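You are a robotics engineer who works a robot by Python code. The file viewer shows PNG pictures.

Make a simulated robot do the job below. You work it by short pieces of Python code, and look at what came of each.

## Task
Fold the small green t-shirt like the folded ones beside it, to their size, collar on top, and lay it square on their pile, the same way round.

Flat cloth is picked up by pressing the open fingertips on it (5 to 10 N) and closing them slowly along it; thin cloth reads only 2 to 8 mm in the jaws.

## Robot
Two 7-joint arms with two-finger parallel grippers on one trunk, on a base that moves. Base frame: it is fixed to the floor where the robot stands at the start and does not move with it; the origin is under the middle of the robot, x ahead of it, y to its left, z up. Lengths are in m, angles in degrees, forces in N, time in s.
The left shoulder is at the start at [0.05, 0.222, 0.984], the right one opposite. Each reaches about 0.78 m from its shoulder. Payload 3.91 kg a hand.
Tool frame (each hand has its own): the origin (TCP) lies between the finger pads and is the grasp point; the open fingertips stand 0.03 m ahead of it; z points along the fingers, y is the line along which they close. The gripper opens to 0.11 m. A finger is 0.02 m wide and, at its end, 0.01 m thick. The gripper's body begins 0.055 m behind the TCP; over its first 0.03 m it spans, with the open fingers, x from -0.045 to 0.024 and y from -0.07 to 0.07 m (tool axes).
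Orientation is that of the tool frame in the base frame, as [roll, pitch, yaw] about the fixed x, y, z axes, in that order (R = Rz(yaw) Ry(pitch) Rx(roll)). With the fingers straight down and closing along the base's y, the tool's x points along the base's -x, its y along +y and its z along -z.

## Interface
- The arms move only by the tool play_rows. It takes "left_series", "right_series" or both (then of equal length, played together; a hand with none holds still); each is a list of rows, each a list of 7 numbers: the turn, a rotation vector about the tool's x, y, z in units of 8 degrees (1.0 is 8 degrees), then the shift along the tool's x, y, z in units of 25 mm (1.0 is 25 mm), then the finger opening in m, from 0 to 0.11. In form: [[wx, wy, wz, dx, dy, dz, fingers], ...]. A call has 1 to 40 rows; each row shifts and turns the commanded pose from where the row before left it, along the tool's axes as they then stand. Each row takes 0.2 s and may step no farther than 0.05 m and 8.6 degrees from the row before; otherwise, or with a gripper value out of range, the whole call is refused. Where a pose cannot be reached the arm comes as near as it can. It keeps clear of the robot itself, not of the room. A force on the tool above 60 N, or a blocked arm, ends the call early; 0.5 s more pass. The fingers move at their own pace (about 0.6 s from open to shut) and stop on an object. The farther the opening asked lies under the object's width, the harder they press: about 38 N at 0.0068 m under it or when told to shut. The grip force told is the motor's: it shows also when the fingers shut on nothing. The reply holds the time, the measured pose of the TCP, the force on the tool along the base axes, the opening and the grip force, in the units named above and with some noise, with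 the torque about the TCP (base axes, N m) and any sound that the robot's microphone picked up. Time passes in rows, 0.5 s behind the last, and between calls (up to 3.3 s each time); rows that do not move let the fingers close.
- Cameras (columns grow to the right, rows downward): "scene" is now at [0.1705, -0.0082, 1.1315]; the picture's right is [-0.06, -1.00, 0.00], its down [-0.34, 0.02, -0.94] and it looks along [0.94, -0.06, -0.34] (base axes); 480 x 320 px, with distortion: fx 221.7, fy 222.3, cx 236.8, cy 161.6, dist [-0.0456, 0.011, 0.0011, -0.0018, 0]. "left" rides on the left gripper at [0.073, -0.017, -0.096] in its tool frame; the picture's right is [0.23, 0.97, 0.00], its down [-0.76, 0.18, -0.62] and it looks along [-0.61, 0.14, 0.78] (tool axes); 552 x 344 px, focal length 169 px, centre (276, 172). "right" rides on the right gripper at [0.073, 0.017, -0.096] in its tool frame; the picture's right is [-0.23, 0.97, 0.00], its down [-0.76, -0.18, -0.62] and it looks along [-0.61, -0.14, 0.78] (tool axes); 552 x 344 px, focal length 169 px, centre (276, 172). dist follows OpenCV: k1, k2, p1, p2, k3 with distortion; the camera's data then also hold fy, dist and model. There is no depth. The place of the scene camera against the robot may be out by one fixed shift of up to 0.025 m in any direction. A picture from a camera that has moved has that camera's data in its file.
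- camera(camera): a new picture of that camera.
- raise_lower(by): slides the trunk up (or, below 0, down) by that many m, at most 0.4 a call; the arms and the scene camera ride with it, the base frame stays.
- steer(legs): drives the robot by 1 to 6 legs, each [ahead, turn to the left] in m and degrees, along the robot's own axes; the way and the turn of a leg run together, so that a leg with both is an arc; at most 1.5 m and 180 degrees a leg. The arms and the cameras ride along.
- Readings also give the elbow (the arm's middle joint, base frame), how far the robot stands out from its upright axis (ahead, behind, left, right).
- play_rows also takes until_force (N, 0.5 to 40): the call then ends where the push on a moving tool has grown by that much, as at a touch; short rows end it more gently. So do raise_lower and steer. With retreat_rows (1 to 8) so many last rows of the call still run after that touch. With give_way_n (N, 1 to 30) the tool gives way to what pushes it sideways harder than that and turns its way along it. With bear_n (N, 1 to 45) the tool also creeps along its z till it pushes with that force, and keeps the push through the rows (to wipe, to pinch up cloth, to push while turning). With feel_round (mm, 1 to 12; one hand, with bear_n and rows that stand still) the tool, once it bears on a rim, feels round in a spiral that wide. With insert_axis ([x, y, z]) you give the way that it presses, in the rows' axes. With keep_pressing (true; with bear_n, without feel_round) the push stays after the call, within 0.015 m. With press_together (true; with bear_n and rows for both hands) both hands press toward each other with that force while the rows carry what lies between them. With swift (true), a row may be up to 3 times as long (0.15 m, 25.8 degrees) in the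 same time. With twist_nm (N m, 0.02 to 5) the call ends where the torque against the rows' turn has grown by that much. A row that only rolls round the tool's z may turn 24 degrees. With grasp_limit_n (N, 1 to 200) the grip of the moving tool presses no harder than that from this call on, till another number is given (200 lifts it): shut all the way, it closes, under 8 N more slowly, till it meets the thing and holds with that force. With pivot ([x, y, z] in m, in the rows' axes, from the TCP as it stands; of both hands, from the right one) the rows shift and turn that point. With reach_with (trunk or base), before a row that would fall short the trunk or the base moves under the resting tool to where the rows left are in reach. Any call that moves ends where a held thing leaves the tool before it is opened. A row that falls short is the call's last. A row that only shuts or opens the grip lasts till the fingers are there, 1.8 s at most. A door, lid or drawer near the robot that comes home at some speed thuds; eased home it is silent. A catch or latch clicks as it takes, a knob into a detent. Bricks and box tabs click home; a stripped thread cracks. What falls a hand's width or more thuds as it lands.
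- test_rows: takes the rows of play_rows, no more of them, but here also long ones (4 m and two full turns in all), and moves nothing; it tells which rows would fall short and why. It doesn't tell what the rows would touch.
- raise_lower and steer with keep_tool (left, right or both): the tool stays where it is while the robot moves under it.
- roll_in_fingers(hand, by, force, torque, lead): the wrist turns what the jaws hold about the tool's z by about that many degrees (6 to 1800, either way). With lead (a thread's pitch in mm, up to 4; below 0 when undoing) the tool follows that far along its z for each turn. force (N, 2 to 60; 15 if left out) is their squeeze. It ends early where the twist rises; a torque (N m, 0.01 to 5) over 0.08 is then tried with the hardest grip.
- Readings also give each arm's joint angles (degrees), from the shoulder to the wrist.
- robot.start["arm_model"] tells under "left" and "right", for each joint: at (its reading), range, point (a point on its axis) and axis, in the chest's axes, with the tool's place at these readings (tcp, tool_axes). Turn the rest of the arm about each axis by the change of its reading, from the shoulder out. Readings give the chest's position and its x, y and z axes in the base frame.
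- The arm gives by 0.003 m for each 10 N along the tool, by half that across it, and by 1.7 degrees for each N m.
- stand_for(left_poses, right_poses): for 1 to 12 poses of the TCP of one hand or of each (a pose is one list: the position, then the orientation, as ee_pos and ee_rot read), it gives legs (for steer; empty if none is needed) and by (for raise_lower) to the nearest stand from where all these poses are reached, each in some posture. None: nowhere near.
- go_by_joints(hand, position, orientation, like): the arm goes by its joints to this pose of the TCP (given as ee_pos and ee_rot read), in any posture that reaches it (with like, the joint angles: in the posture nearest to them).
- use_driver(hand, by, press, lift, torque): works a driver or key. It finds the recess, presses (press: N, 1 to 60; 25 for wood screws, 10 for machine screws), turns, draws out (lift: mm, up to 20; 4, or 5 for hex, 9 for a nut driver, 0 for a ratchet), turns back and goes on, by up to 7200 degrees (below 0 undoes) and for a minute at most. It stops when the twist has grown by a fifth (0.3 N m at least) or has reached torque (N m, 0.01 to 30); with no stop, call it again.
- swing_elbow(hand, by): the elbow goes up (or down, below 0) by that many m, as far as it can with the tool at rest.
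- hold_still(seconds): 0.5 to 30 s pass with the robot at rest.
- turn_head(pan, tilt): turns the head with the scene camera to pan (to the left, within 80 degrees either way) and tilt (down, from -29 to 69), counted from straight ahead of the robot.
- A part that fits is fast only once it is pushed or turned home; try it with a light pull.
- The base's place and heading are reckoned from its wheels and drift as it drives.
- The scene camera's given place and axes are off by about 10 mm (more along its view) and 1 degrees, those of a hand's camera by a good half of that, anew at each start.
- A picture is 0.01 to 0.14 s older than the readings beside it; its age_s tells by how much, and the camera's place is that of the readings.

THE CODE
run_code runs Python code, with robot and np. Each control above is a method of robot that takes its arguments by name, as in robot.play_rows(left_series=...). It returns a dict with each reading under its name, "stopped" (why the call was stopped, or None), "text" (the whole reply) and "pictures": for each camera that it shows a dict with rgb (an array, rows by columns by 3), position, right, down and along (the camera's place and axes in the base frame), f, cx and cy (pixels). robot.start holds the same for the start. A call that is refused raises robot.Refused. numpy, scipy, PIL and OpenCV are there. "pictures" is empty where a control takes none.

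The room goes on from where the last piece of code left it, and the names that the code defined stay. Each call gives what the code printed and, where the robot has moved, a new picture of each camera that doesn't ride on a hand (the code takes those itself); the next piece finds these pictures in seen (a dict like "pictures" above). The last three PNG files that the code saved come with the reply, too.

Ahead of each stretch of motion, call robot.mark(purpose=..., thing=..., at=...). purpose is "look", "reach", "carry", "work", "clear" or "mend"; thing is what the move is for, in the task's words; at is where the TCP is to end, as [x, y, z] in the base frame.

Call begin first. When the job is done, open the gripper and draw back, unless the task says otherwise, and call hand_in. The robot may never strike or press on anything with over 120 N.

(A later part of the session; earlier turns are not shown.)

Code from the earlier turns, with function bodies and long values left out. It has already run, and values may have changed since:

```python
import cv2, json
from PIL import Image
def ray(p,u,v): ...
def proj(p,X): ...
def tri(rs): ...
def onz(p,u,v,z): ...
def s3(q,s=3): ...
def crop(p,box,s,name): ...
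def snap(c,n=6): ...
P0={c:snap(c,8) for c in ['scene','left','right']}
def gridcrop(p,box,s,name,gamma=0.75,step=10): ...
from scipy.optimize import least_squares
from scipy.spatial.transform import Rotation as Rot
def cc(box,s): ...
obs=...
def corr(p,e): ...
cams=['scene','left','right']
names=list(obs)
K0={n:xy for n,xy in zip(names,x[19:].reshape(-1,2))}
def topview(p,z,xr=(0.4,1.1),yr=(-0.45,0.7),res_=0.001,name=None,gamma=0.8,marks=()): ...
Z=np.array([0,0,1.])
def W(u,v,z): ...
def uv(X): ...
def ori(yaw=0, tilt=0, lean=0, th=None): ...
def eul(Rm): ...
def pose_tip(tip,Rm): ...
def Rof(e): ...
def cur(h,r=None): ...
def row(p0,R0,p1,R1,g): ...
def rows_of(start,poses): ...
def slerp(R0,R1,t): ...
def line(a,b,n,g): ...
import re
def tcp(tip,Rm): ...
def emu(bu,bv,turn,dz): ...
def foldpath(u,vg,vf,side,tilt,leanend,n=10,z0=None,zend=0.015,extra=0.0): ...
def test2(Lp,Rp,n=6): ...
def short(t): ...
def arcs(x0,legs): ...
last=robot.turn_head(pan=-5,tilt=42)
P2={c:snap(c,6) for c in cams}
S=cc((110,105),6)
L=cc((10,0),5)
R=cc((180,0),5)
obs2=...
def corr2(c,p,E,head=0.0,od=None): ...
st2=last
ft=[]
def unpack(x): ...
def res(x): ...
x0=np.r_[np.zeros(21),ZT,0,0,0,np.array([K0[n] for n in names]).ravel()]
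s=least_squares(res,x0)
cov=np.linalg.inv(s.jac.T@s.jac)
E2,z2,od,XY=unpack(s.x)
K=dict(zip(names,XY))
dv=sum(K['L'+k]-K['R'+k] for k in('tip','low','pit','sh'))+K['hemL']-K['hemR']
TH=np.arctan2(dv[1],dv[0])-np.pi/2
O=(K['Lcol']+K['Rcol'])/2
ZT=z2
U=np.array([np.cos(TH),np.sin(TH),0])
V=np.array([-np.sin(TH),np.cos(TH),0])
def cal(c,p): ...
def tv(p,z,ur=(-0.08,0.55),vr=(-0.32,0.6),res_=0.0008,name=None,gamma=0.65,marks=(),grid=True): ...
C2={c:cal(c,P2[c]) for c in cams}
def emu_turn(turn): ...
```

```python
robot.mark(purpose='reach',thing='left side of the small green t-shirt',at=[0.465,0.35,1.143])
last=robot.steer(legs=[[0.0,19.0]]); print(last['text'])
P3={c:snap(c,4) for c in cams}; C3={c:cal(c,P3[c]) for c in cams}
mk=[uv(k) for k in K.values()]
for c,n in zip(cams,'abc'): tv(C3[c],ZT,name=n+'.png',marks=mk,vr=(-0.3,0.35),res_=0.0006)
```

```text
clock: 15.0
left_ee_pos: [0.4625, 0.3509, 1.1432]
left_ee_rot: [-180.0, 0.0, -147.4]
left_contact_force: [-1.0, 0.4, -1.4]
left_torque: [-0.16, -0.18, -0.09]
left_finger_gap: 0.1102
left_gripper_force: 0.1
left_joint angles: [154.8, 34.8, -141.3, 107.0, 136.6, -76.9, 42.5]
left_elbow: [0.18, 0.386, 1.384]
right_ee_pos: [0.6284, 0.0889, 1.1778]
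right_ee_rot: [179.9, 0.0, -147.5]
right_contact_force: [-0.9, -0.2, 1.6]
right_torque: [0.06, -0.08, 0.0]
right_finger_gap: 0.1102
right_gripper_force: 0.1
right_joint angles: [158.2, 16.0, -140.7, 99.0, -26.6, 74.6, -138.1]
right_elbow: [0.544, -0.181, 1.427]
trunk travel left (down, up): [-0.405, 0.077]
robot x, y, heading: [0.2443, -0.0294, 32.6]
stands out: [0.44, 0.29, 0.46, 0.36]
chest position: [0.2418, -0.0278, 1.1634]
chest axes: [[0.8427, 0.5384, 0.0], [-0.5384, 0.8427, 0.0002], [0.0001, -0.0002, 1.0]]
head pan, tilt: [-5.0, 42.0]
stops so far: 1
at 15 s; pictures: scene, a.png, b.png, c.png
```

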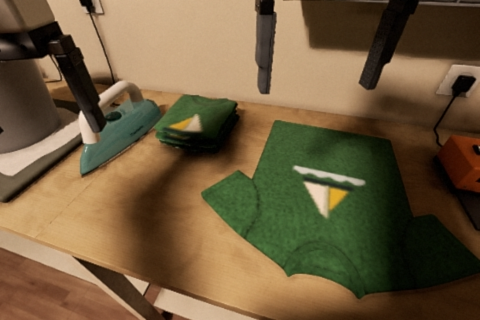

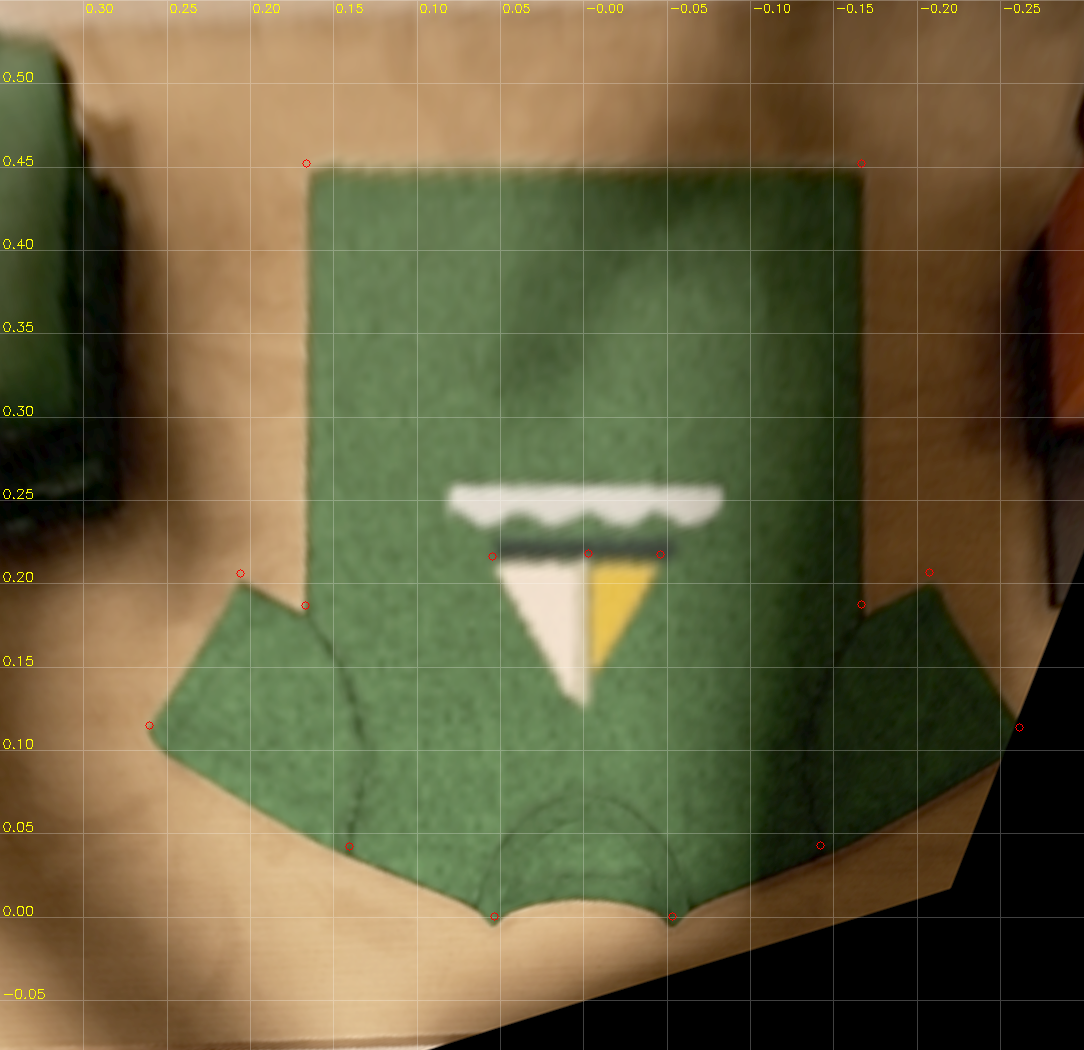

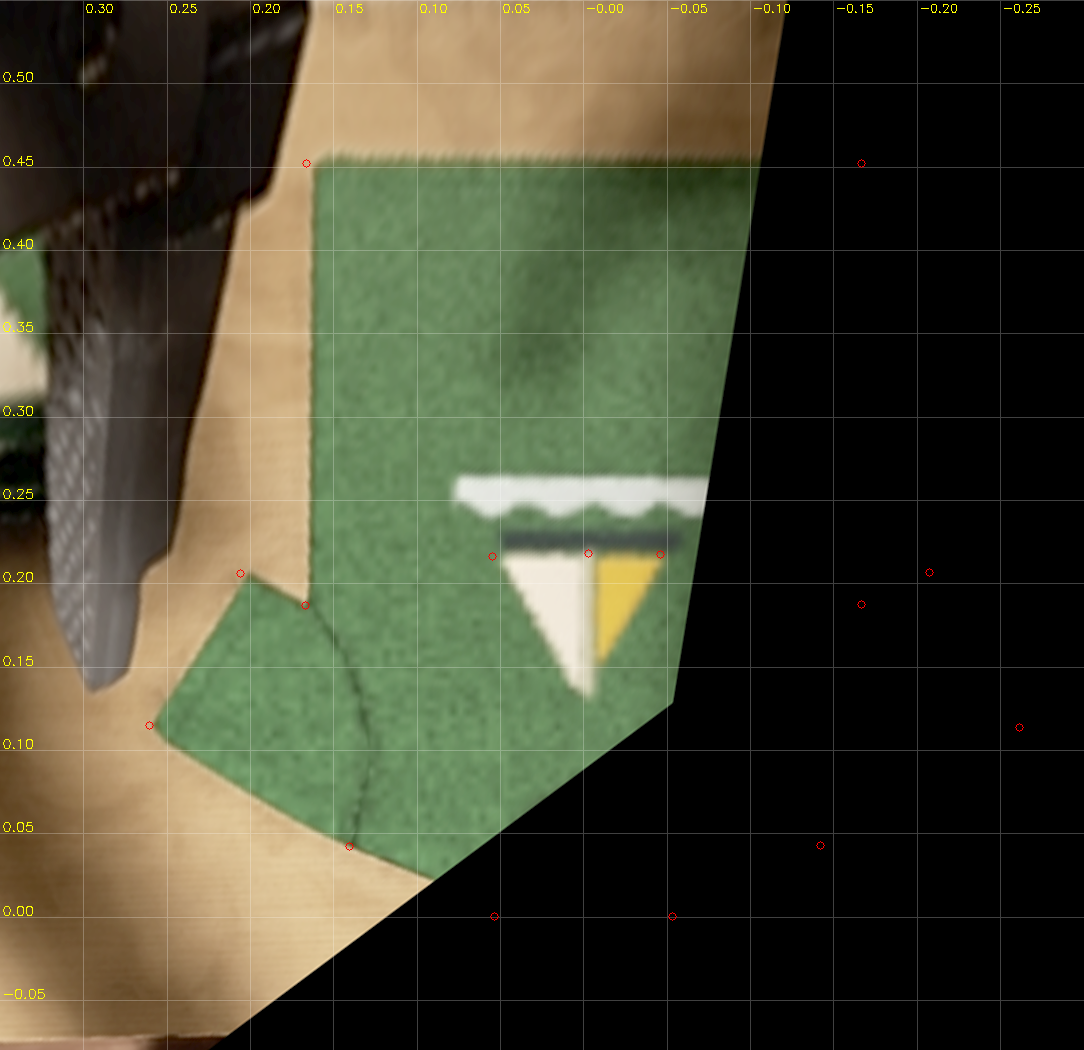

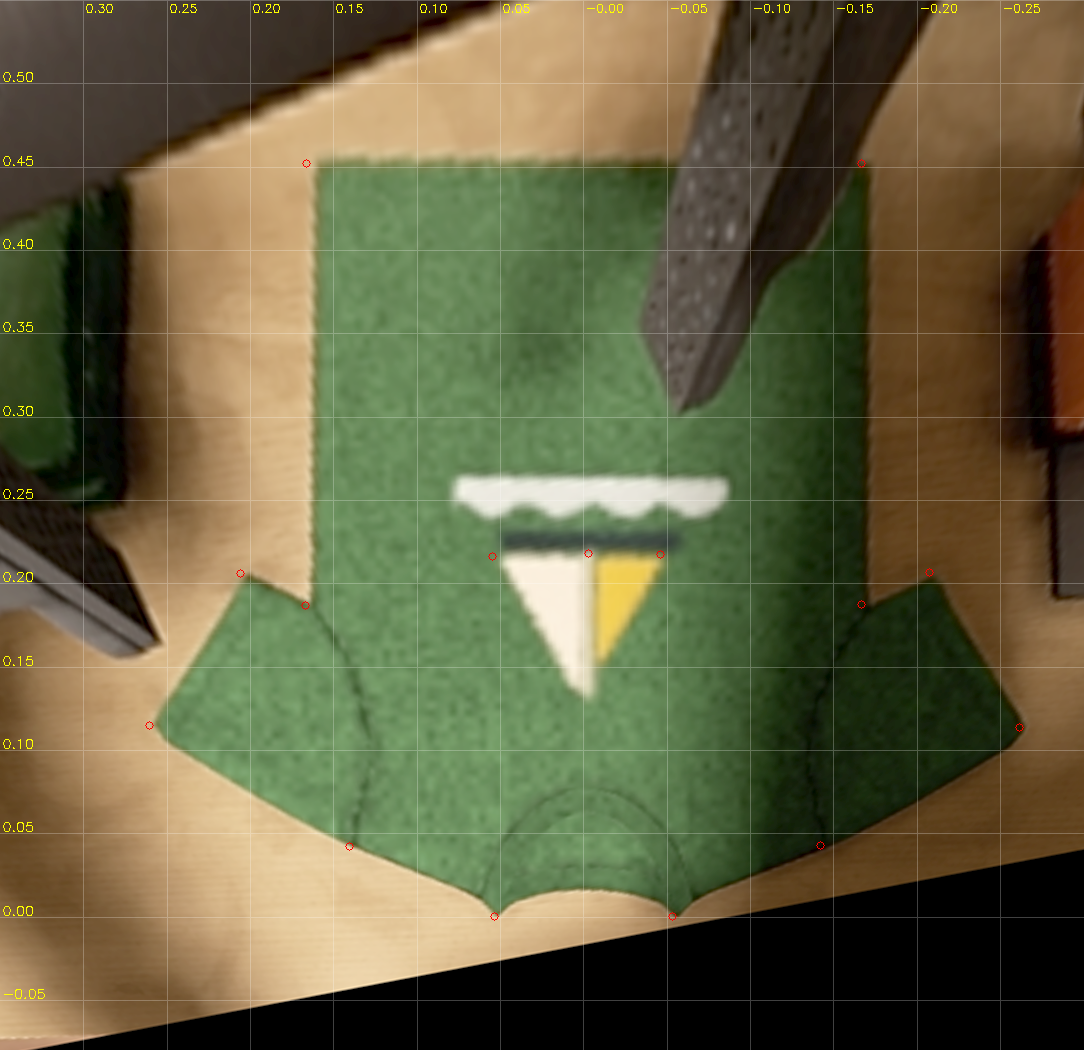

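```python
O=O-0.0035*V[:2]
def cal(c,p): return corr2(c,p,E2,13.2)
def ease(t): return 0.5*t+0.5*(0.5-0.5*np.cos(np.pi*t))
def bez(pts,t):
    pts=[np.array(p,float) for p in pts]
    while len(pts)>1: pts=[a_+(b_-a_)*t for a_,b_ in zip(pts[:-1],pts[1:])]
    return pts[0]
def curve(a,b,n,g0,g1,via=(),gspan=(0,1),rspan=(0,1)):
    out=[]
    for t in np.arange(1,n+1)/n:
        s_=ease(t); f=np.clip((t-gspan[0])/(gspan[1]-gspan[0]),0,1); fr=np.clip((s_-rspan[0])/(rspan[1]-rspan[0]),0,1)
        out.append((bez([a[0],*via,b[0]],s_),slerp(a[1],b[1],fr),float(g0+(g1-g0)*f)))
    return out
CMD={h:cur(h) for h in('left','right')}
def chk(rows):
    a_=np.array(rows); return round(np.linalg.norm(a_[:,3:6],axis=1).max()*0.025,4),round(np.linalg.norm(a_[:,:3],axis=1).max()*8,2)
def tipof(h,r=None):
    p,Rm=cur(h,r); t=p+0.03*Rm[:,2]; return np.r_[uv(t),t[2]]
def show(r):
    print('t',r['clock'],'stopped',r['stopped'])
    for h in('left','right'):
        print(h,'tip uvz',tipof(h,r).round(4),'F',r[h+'_contact_force'],'gap',r[h+'_finger_gap'],'grip',r[h+'_gripper_force'],'elbow',np.r_[uv(r[h+'_elbow']),r[h+'_elbow'][2]].round(2),'q',r[h+'_joint angles'])
    ex=[l for l in r['text'].split('\n') if not re.match(r'(clock|left_|right_|trunk tr|robot x|stands out|chest|head pan|stops so)',l)]
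    if ex: print(ex)
def play(Lp=None,Rp=None,test=False,**kw):
    global last
    a={}
    if Lp: a['left_series']=rows_of(CMD['left'],Lp)
    if Rp: a['right_series']=rows_of(CMD['right'],Rp)
    t=robot.test_rows(**a)['text']
    if test or 'every row' not in t:
        print({k:chk(v) for k,v in a.items()},t); return None
    last=robot.play_rows(**a,**kw)
    for h,ps in(('left',Lp),('right',Rp)):
        if ps: CMD[h]=ps[-1][:2] if not(last['stopped'] or 'bear_n' in kw or 'until_force' in kw) else cur(h)
    show(last); return last
def T_(u,v,z,Rm): return (tcp(W(u,v,z),Rm),Rm)
RN,RF=ori(0,15),ori(0,32)
gl=T_(0.122,0.224,ZT+0.022,RN); gr=T_(0.41,0.138,ZT+0.025,RF)
Lp=curve(CMD['left'],gl,12,0.11,0.042,via=[gl[0]+Z*0.10],gspan=(0,0.7))
Rp=curve(CMD['right'],gr,12,0.11,0.042,via=[gr[0]+Z*0.10-0.05*U],gspan=(0,0.7))
robot.mark(purpose='reach',thing='left sleeve and hem corner of the small green t-shirt',at=[float(a) for a in gl[0]])
if play(Lp,Rp):
    P4={c:snap(c,3) for c in cams}; C4={c:cal(c,P4[c]) for c in cams}
    Image.fromarray(np.vstack([P4['left']['rgb'],P4['right']['rgb']])).resize((1104,1376),Image.BICUBIC).save('a.png')
    Image.fromarray(np.hstack([tv(C4['left'],ZT,ur=(0.05,0.25),vr=(0.1,0.3),res_=0.0003,marks=mk),tv(C4['right'],ZT,ur=(0.3,0.5),vr=(0.05,0.25),res_=0.0003,marks=mk)])).save('b.png')
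```

```text
t 17.9 stopped None
left tip uvz [0.1217 0.2237 0.9008] F [-0.7, -0.2, -1.5] gap 0.0421 grip 0.1 elbow [-0.11  0.4   1.26] q [112.1, 11.7, -126.8, 98.2, 95.3, -47.9, 58.0]
right tip uvz [0.4103 0.1387 0.905 ] F [-1.2, -0.4, 0.0] gap 0.0421 grip 0.2 elbow [ 0.12 -0.07  1.18] q [96.1, 10.0, -126.0, 47.4, -92.6, 54.3, -110.2]
["left joints allow a turn about the tool's z of: [230.0, -120.0]", "right joints allow a turn about the tool's z of: [280.0, -60.0]"]
at 18 s; pictures: scene, a.png, b.png
```

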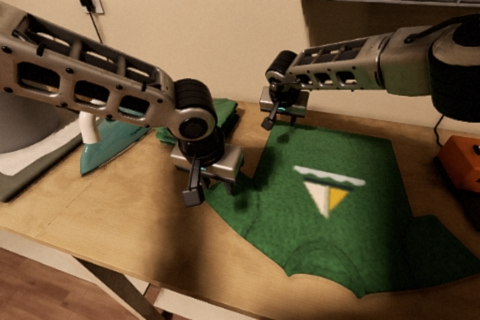

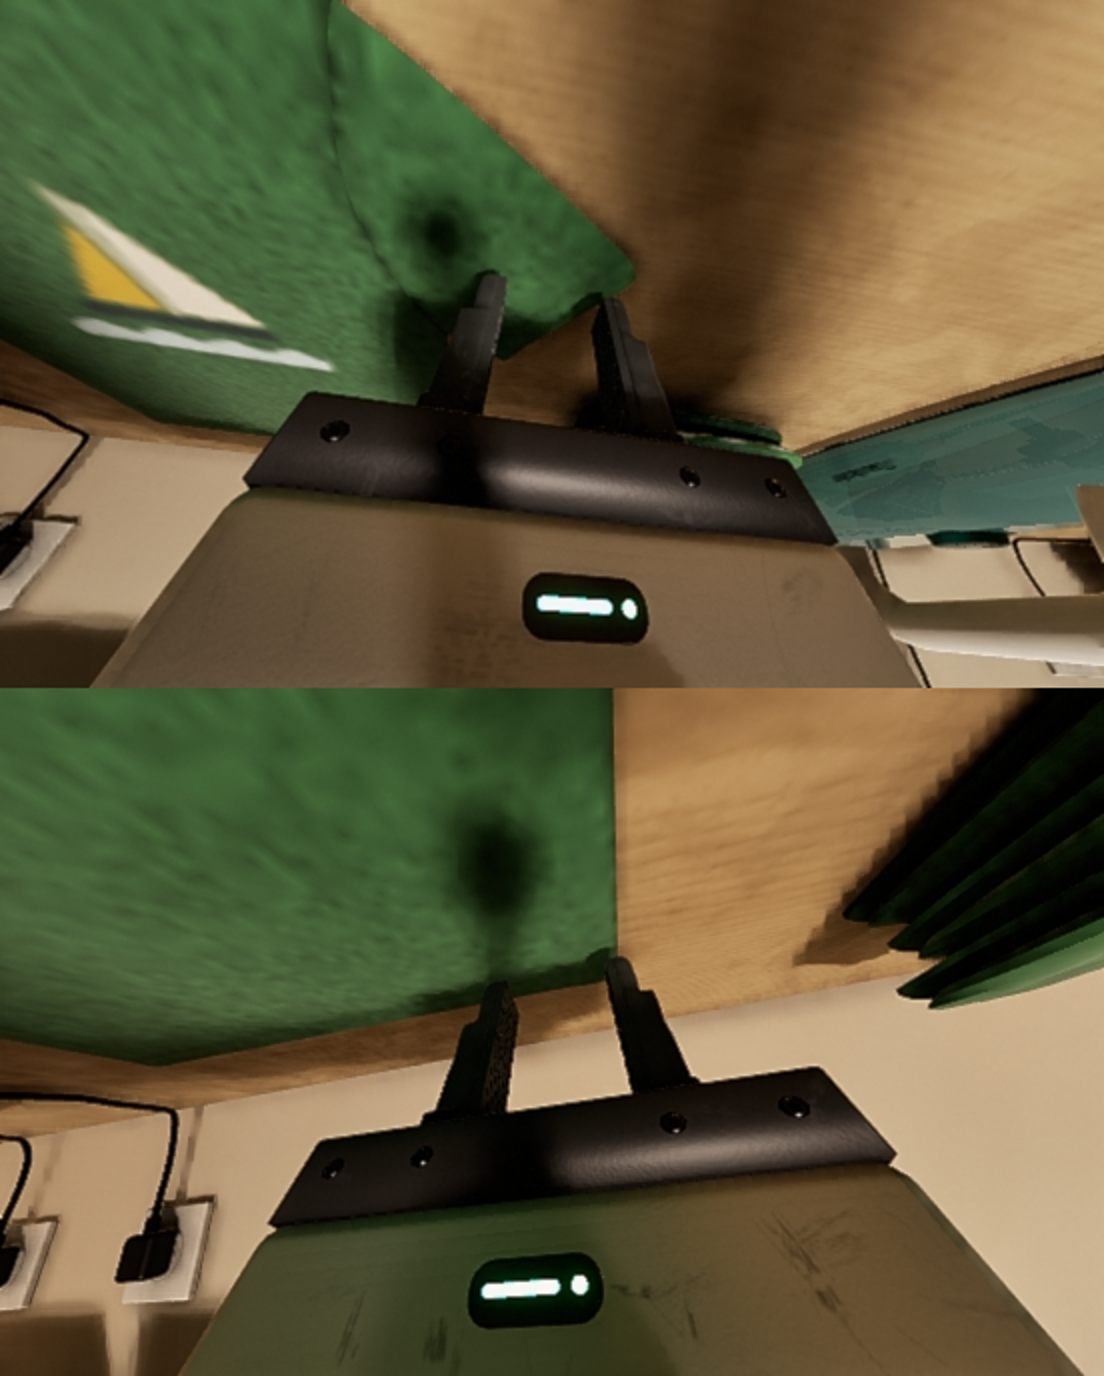

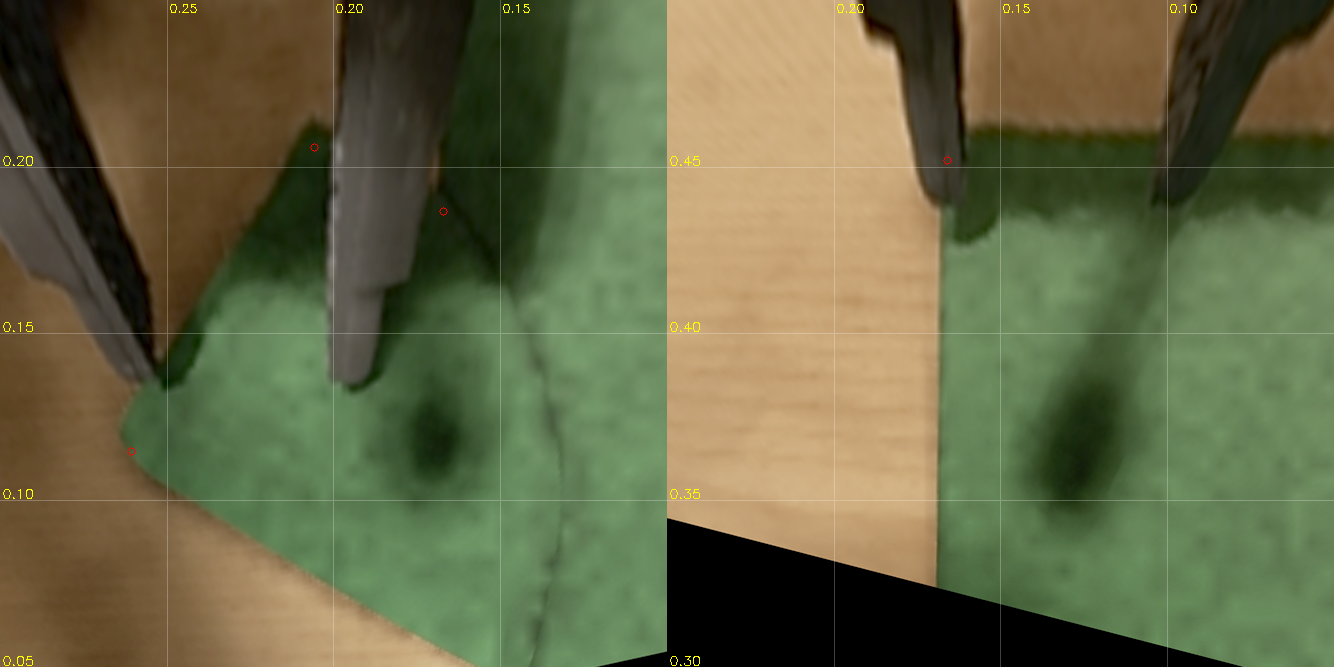

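```python
robot.mark(purpose='reach',thing='left sleeve and hem corner of the small green t-shirt',at=[float(a) for a in T_(0.126,0.224,ZT+0.003,RN)[0]])
def still(h,n,g): return [(CMD[h][0],CMD[h][1],g)]*n
def shift(h,d,n,g0,g1=None):
    g1=g0 if g1 is None else g1
    return [(CMD[h][0]+np.array(d)*t,CMD[h][1],g0+(g1-g0)*t) for t in np.arange(1,n+1)/n]
play(shift('left',-0.008*Z,2,0.042)+[(CMD['left'][0]-0.008*Z,RN,0.042)]*5,shift('right',-0.010*Z,2,0.042)+[(CMD['right'][0]-0.010*Z,RF,0.042)]*5,bear_n=7)
def hands(name='a.png',n=2,g=0.7):
    Q={c:snap(c,n) for c in('left','right')}
    a_=np.vstack([Q[c]['rgb'][20:230,90:460] for c in Q]); a_=(255*(a_/255.)**g).astype(np.uint8)
    Image.fromarray(a_).resize((370*3,420*3),Image.BICUBIC).save(name); return Q
Q=hands()
```

```text
t 19.5 stopped None
left tip uvz [0.1248 0.2237 0.8843] F [-2.0, 0.2, 6.4] gap 0.0421 grip 0.1 elbow [-0.11  0.39  1.25] q [109.7, 10.7, -127.6, 96.5, 93.3, -46.9, 58.8]
right tip uvz [0.4154 0.139  0.8873] F [-2.7, -1.7, 5.0] gap 0.0421 grip 0.8 elbow [ 0.12 -0.07  1.17] q [92.8, 8.4, -125.8, 42.7, -92.5, 52.9, -112.2]
["left joints allow a turn about the tool's z of: [230.0, -120.0]", "right joints allow a turn about the tool's z of: [280.0, -60.0]"]
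at 20 s; pictures: scene, a.png
```

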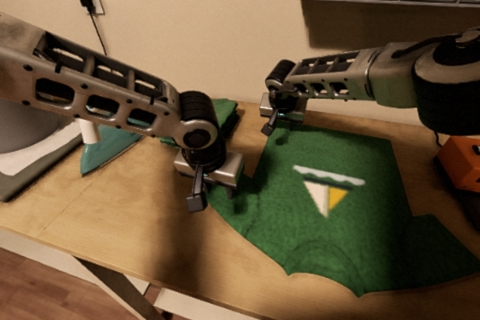

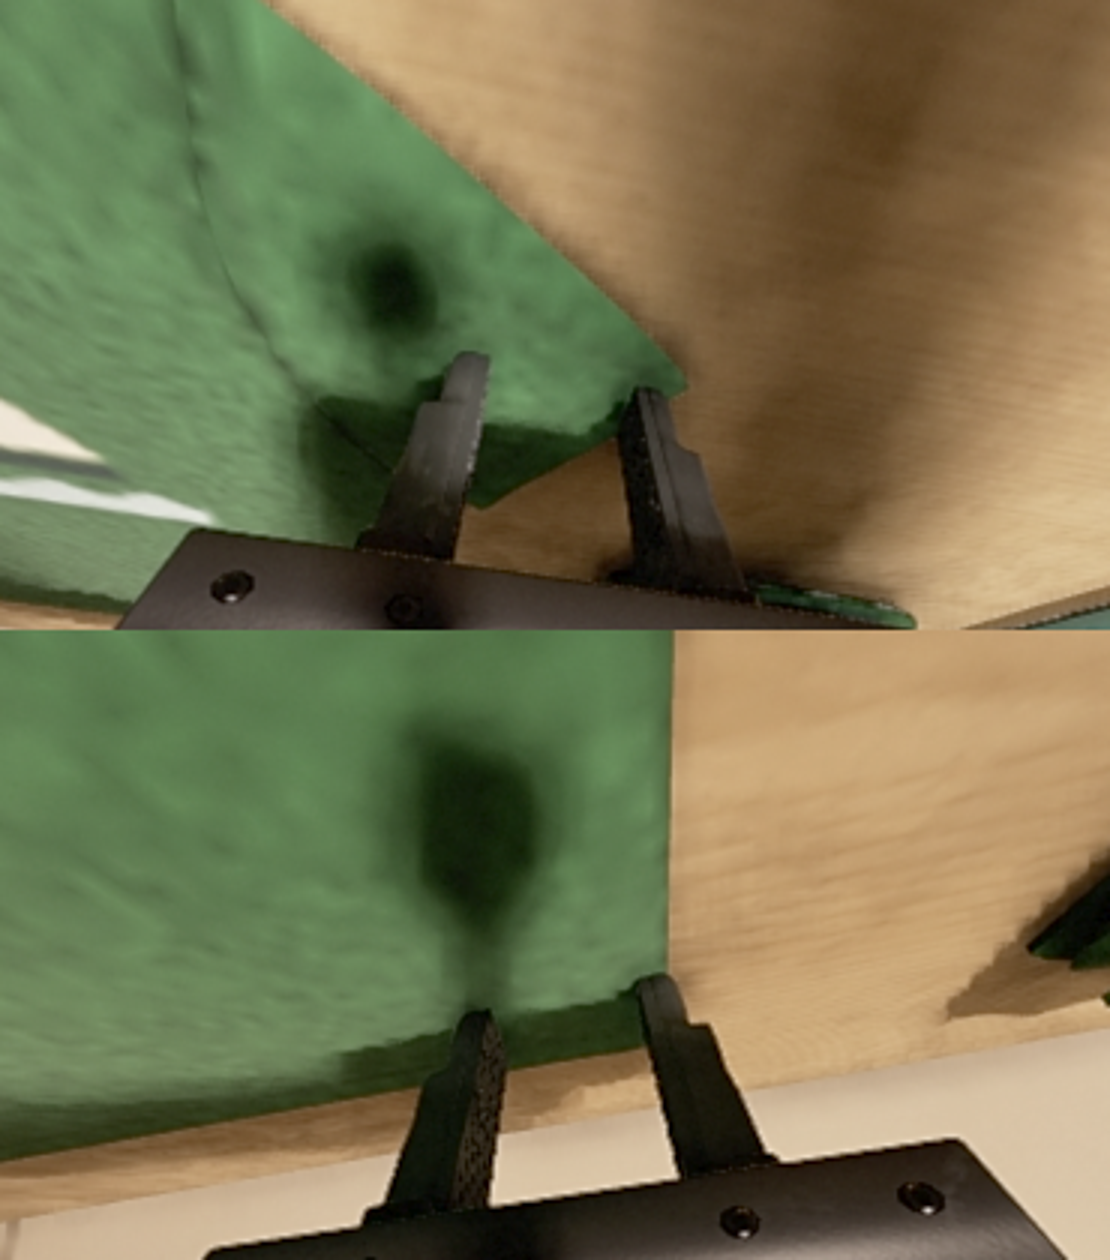

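```python
robot.mark(purpose='work',thing='pinch the left side of the small green t-shirt',at=[float(a) for a in CMD['left'][0]-0.018*V])
def pinch(h,d,g0,n=10,hold=3):
    ps=shift(h,d,n,g0,0.0); return ps+[ps[-1]]*hold
play(pinch('left',-0.018*V,0.042),pinch('right',-0.018*V,0.042),bear_n=7)
Q=hands()
```

```text
t 22.3 stopped None
left tip uvz [0.1261 0.2068 0.8842] F [-0.5, 2.1, 6.8] gap 0.0036 grip 12.2 elbow [-0.1   0.38  1.25] q [109.2, 8.2, -126.5, 95.6, 93.3, -47.9, 60.4]
right tip uvz [0.4172 0.1231 0.8873] F [-1.2, 1.6, 6.9] gap 0.0036 grip 9.7 elbow [ 0.12 -0.08  1.17] q [94.3, 12.2, -126.4, 48.0, -93.9, 51.2, -110.2]
["left joints allow a turn about the tool's z of: [230.0, -110.0]", "right joints allow a turn about the tool's z of: [280.0, -60.0]"]
at 22 s; pictures: scene, a.png
```

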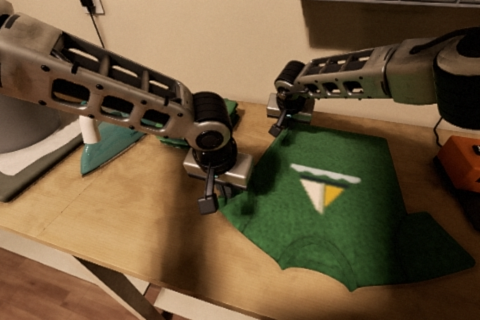

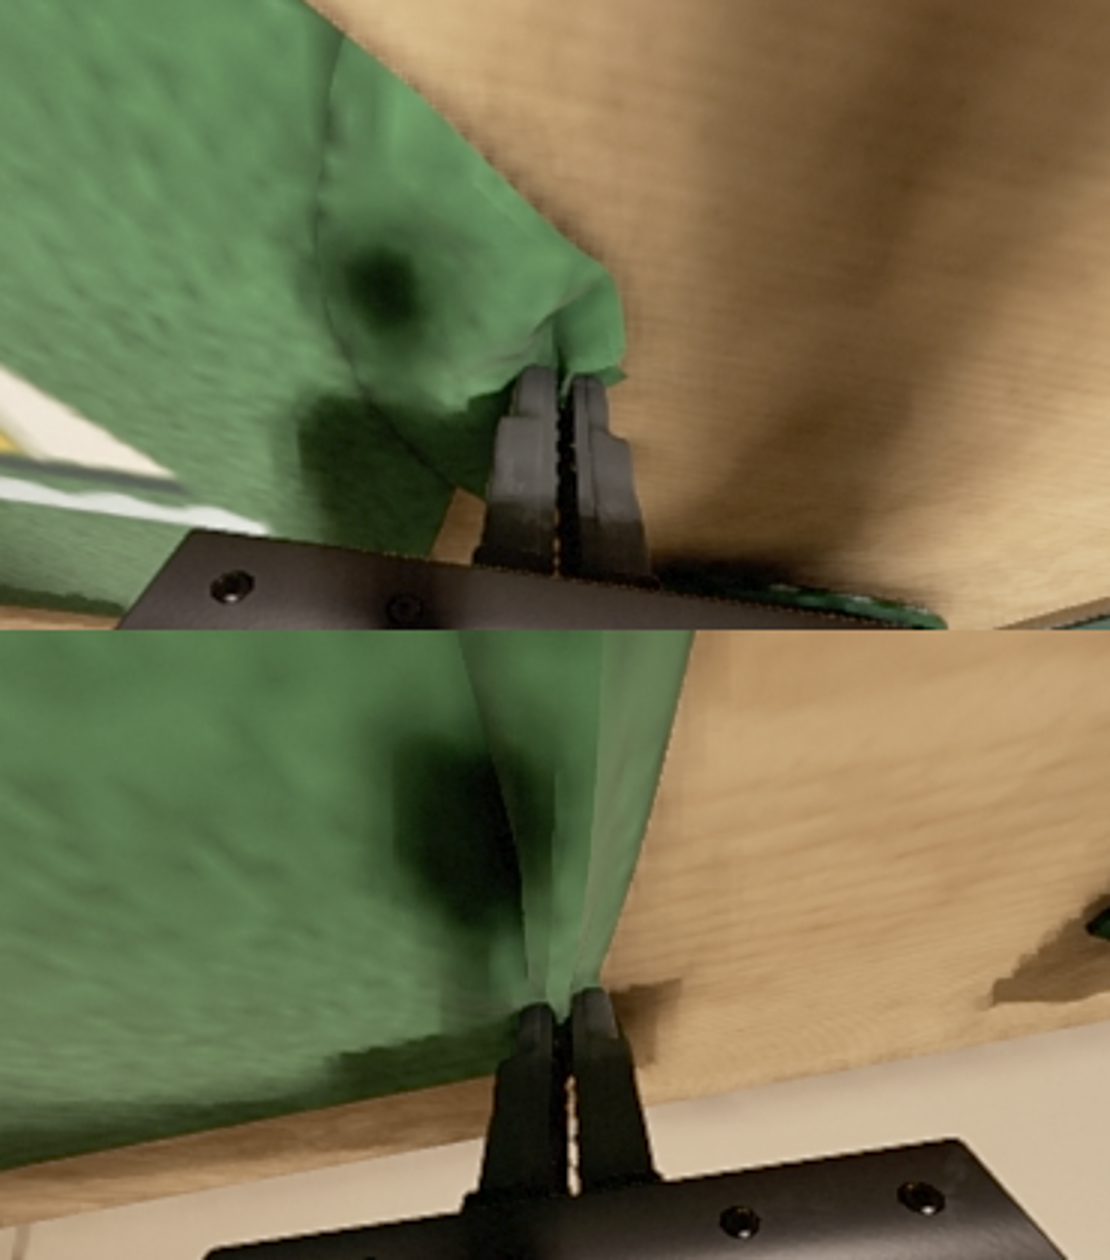

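```python
P5={c:snap(c,4) for c in cams}; C5={c:cal(c,P5[c]) for c in cams}
ZC=0.883
tv(C5['scene'],ZC,name='a.png',marks=mk,vr=(-0.3,0.35),res_=0.0006)
tv(cal('scene',P4['scene']),ZC,name='b.png',marks=mk,vr=(-0.3,0.35),res_=0.0006)
Image.fromarray(np.hstack([tv(C5['left'],ZC,ur=(0.0,0.3),vr=(0.0,0.3),res_=0.0004,marks=mk),tv(C5['right'],ZC,ur=(0.25,0.55),vr=(-0.05,0.25),res_=0.0004,marks=mk)])).save('c.png')
print(robot.camera(camera='left').keys())
```

```text
Traceback (most recent call last):
  File "code21", line 6, in <module>
    Image.fromarray(np.hstack([tv(C5['left'],ZC,ur=(0.0,0.3),vr=(0.0,0.3),res_=0.0004,marks=mk),tv(C5['right'],ZC,ur=(0.25,0.55),vr=(-0.05,0.25),res_=0.0004,marks=mk)])).save('c.png')
                    ~~~~~~~~~^^^^^^^^^^^^^^^^^^^^^^^^^^^^^^^^^^^^^^^^^^^^^^^^^^^^^^^^^^^^^^^^^^^^^^^^^^^^^^^^^^^^^^^^^^^^^^^^^^^^^^^^^^^^^^^^^^^^^^^^^^^^^^^^^^^^^^^^^^^
ValueError: all the input array dimensions except for the concatenation axis must match exactly, but along dimension 0, the array at index 0 has size 750 and the array at index 1 has size 751
at 22 s; pictures: a.png, b.png
```

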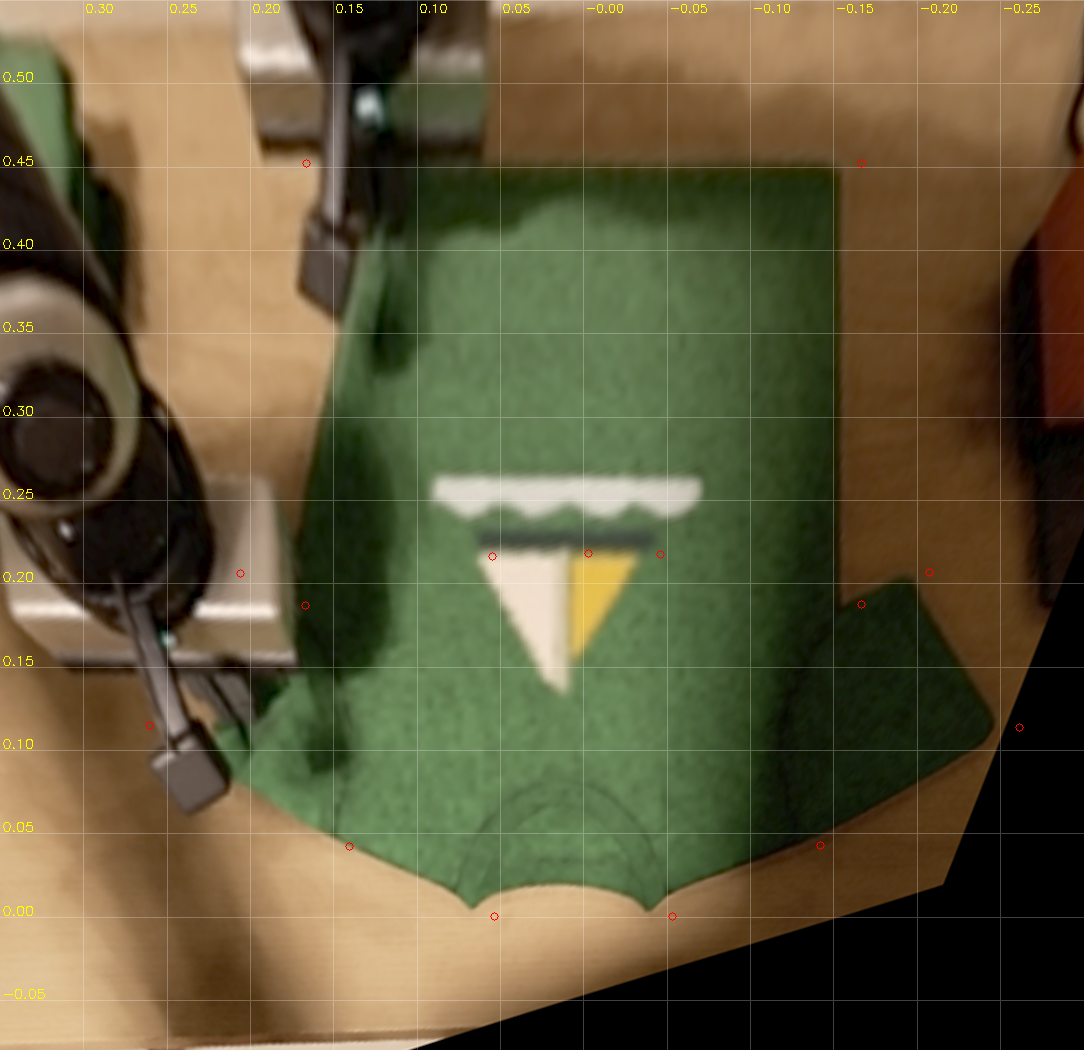

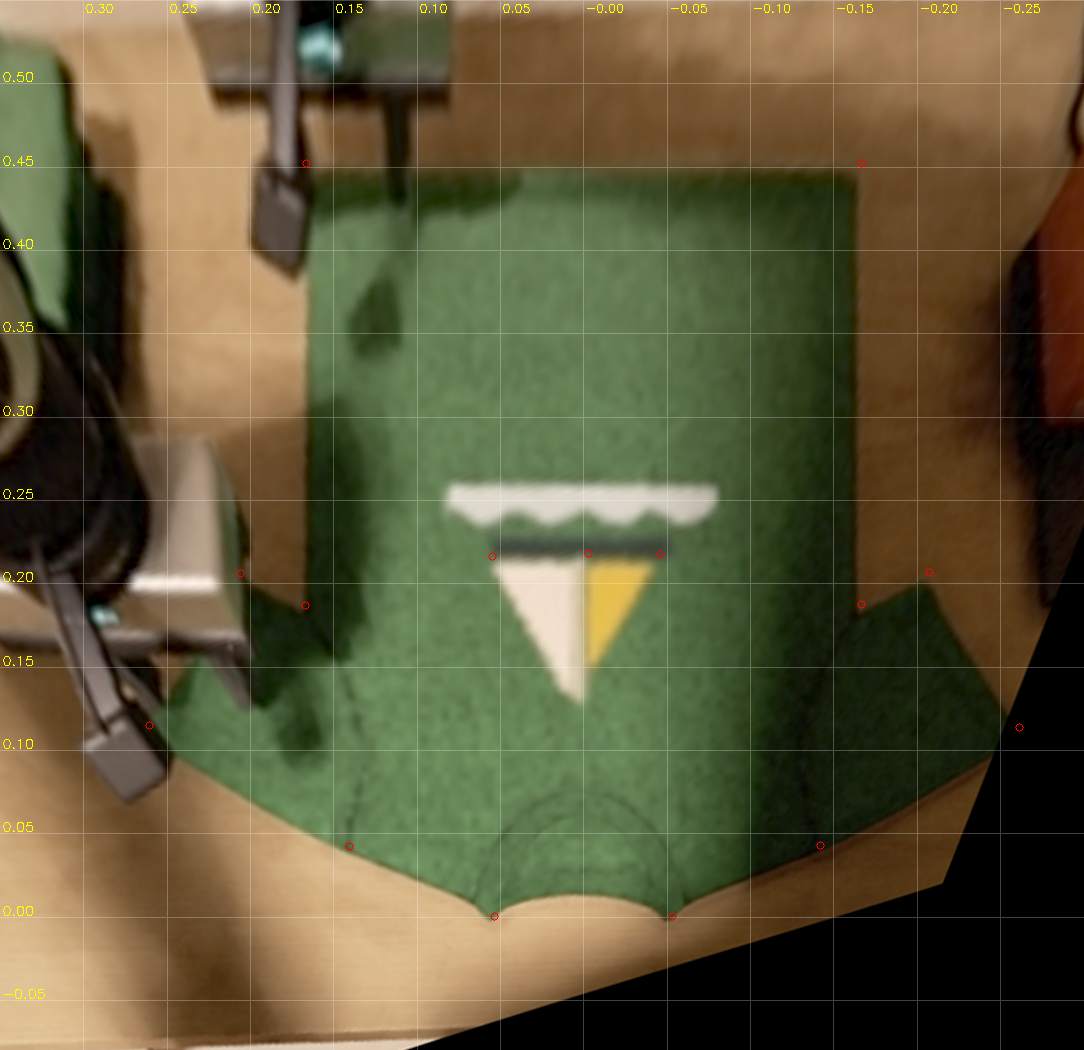

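```python
def arc(h,u1,v1,h1,top,tilt,lean,n=14):
    t0=tipof(h); out=[]
    for t in np.arange(1,n+1)/n:
        s_=ease(t); a_=np.pi*s_
        Rm=slerp(CMD[h][1],ori(0,tilt,lean),s_)
        f=(1-np.cos(a_))/2
        f=0.7*f+0.3*s_
        z=t0[2]+(ZC+h1-t0[2])*f+top*np.sin(a_)
        out.append((tcp(W(t0[0]+(u1-t0[0])*f,t0[1]+(v1-t0[1])*f,z),Rm),Rm,0.0))
    return out
for ln in (0,10,15):
    Lp=arc('left',0.126,-0.004,0.018,0.082,20,ln); Rp=arc('right',0.417,0.080,0.024,0.020,30,45)
    ext=[(Lp[-1][0]-V*d,Lp[-1][1],0.03) for d in (0.02,0.04,0.06)]; extR=[(Rp[-1][0]-V*d,Rp[-1][1],0.03) for d in (0.02,0.04,0.06)]
    print(ln); play(Lp+ext,Rp+extR,test=True)
```

```text
0
{'left_series': (np.float64(0.0272), np.float64(0.45)), 'right_series': (np.float64(0.02), np.float64(4.08))} left hand would fall short: row 17 (row 17: joint 2 at its end (1 is at the shoulder); short by 0.02 m and 0.0 degrees; no clear posture reaches the last pose from here; it does with the tool turned by [-14.0, -2.0, -5.0] degrees about the base axes; with reach_with the robot looks for a place from which the rows are in reach)
10
{'left_series': (np.float64(0.0276), np.float64(1.01)), 'right_series': (np.float64(0.02), np.float64(4.08))} left hand would fall short: row 15, 16, 17 (row 15: joint 2 at its end (1 is at the shoulder); short by 0.016 m and 0.0 degrees; no clear posture reaches the last pose from here; it does with the tool turned by [-28.0, -2.0, -10.0] degrees about the base axes; with reach_with the robot looks for a place from which the rows are in reach)
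15
{'left_series': (np.float64(0.0278), np.float64(1.43)), 'right_series': (np.float64(0.02), np.float64(4.08))} left hand would fall short: row 13, 14, 15, 16, 17 (row 13: joint 2 at its end (1 is at the shoulder); short by 0.014 m and 1.0 degrees; no clear posture reaches the last pose from here; it does with the tool turned by [-28.0, -2.0, -10.0] degrees about the base axes; with reach_with the robot looks for a place from which the rows are in reach)
at 22 s; pictures: scene
```

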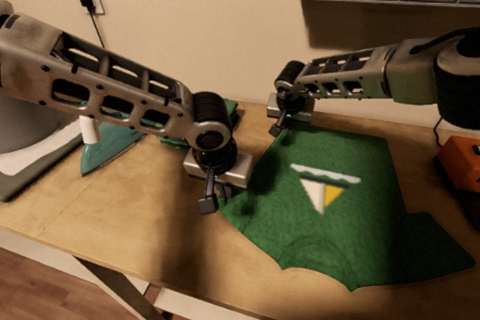

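```python
Lp=arc('left',0.126,-0.004,0.018,0.082,20,0); Rp=arc('right',0.417,0.080,0.024,0.020,30,45)
robot.mark(purpose='work',thing='fold the left side of the small green t-shirt in',at=[float(a) for a in Lp[-1][0]])
play(Lp,Rp)
Q=hands()
def scene(name='b.png',z=None,name2='c.png',box=(150,80,480,320),s=4,**kw):
    p=snap('scene',4); gridcrop(p,box,s,name,gamma=0.6,step=20)
    c=cal('scene',p)
    if name2: tv(c,ZC if z is None else z,name=name2,**({'vr':(-0.3,0.35),'res_':0.0006}|kw))
    return c
c=scene()
```

```text
t 25.7 stopped None
left tip uvz [ 0.1264 -0.0052  0.8975] F [-0.3, -0.3, -1.0] gap 0.0032 grip 12.6 elbow [-0.05  0.24  1.21] q [101.8, -20.3, -111.5, 81.1, 84.4, -62.0, 81.5]
right tip uvz [0.4174 0.0777 0.9026] F [-1.6, 0.5, -2.7] gap 0.0036 grip 8.7 elbow [ 0.12 -0.25  1.14] q [86.9, 44.9, -109.9, 71.8, -86.4, 16.8, -115.1]
["left joints allow a turn about the tool's z of: [250.0, -90.0]", "right joints allow a turn about the tool's z of: [360.0, -50.0]"]
at 26 s; pictures: scene, a.png, b.png, c.png
```

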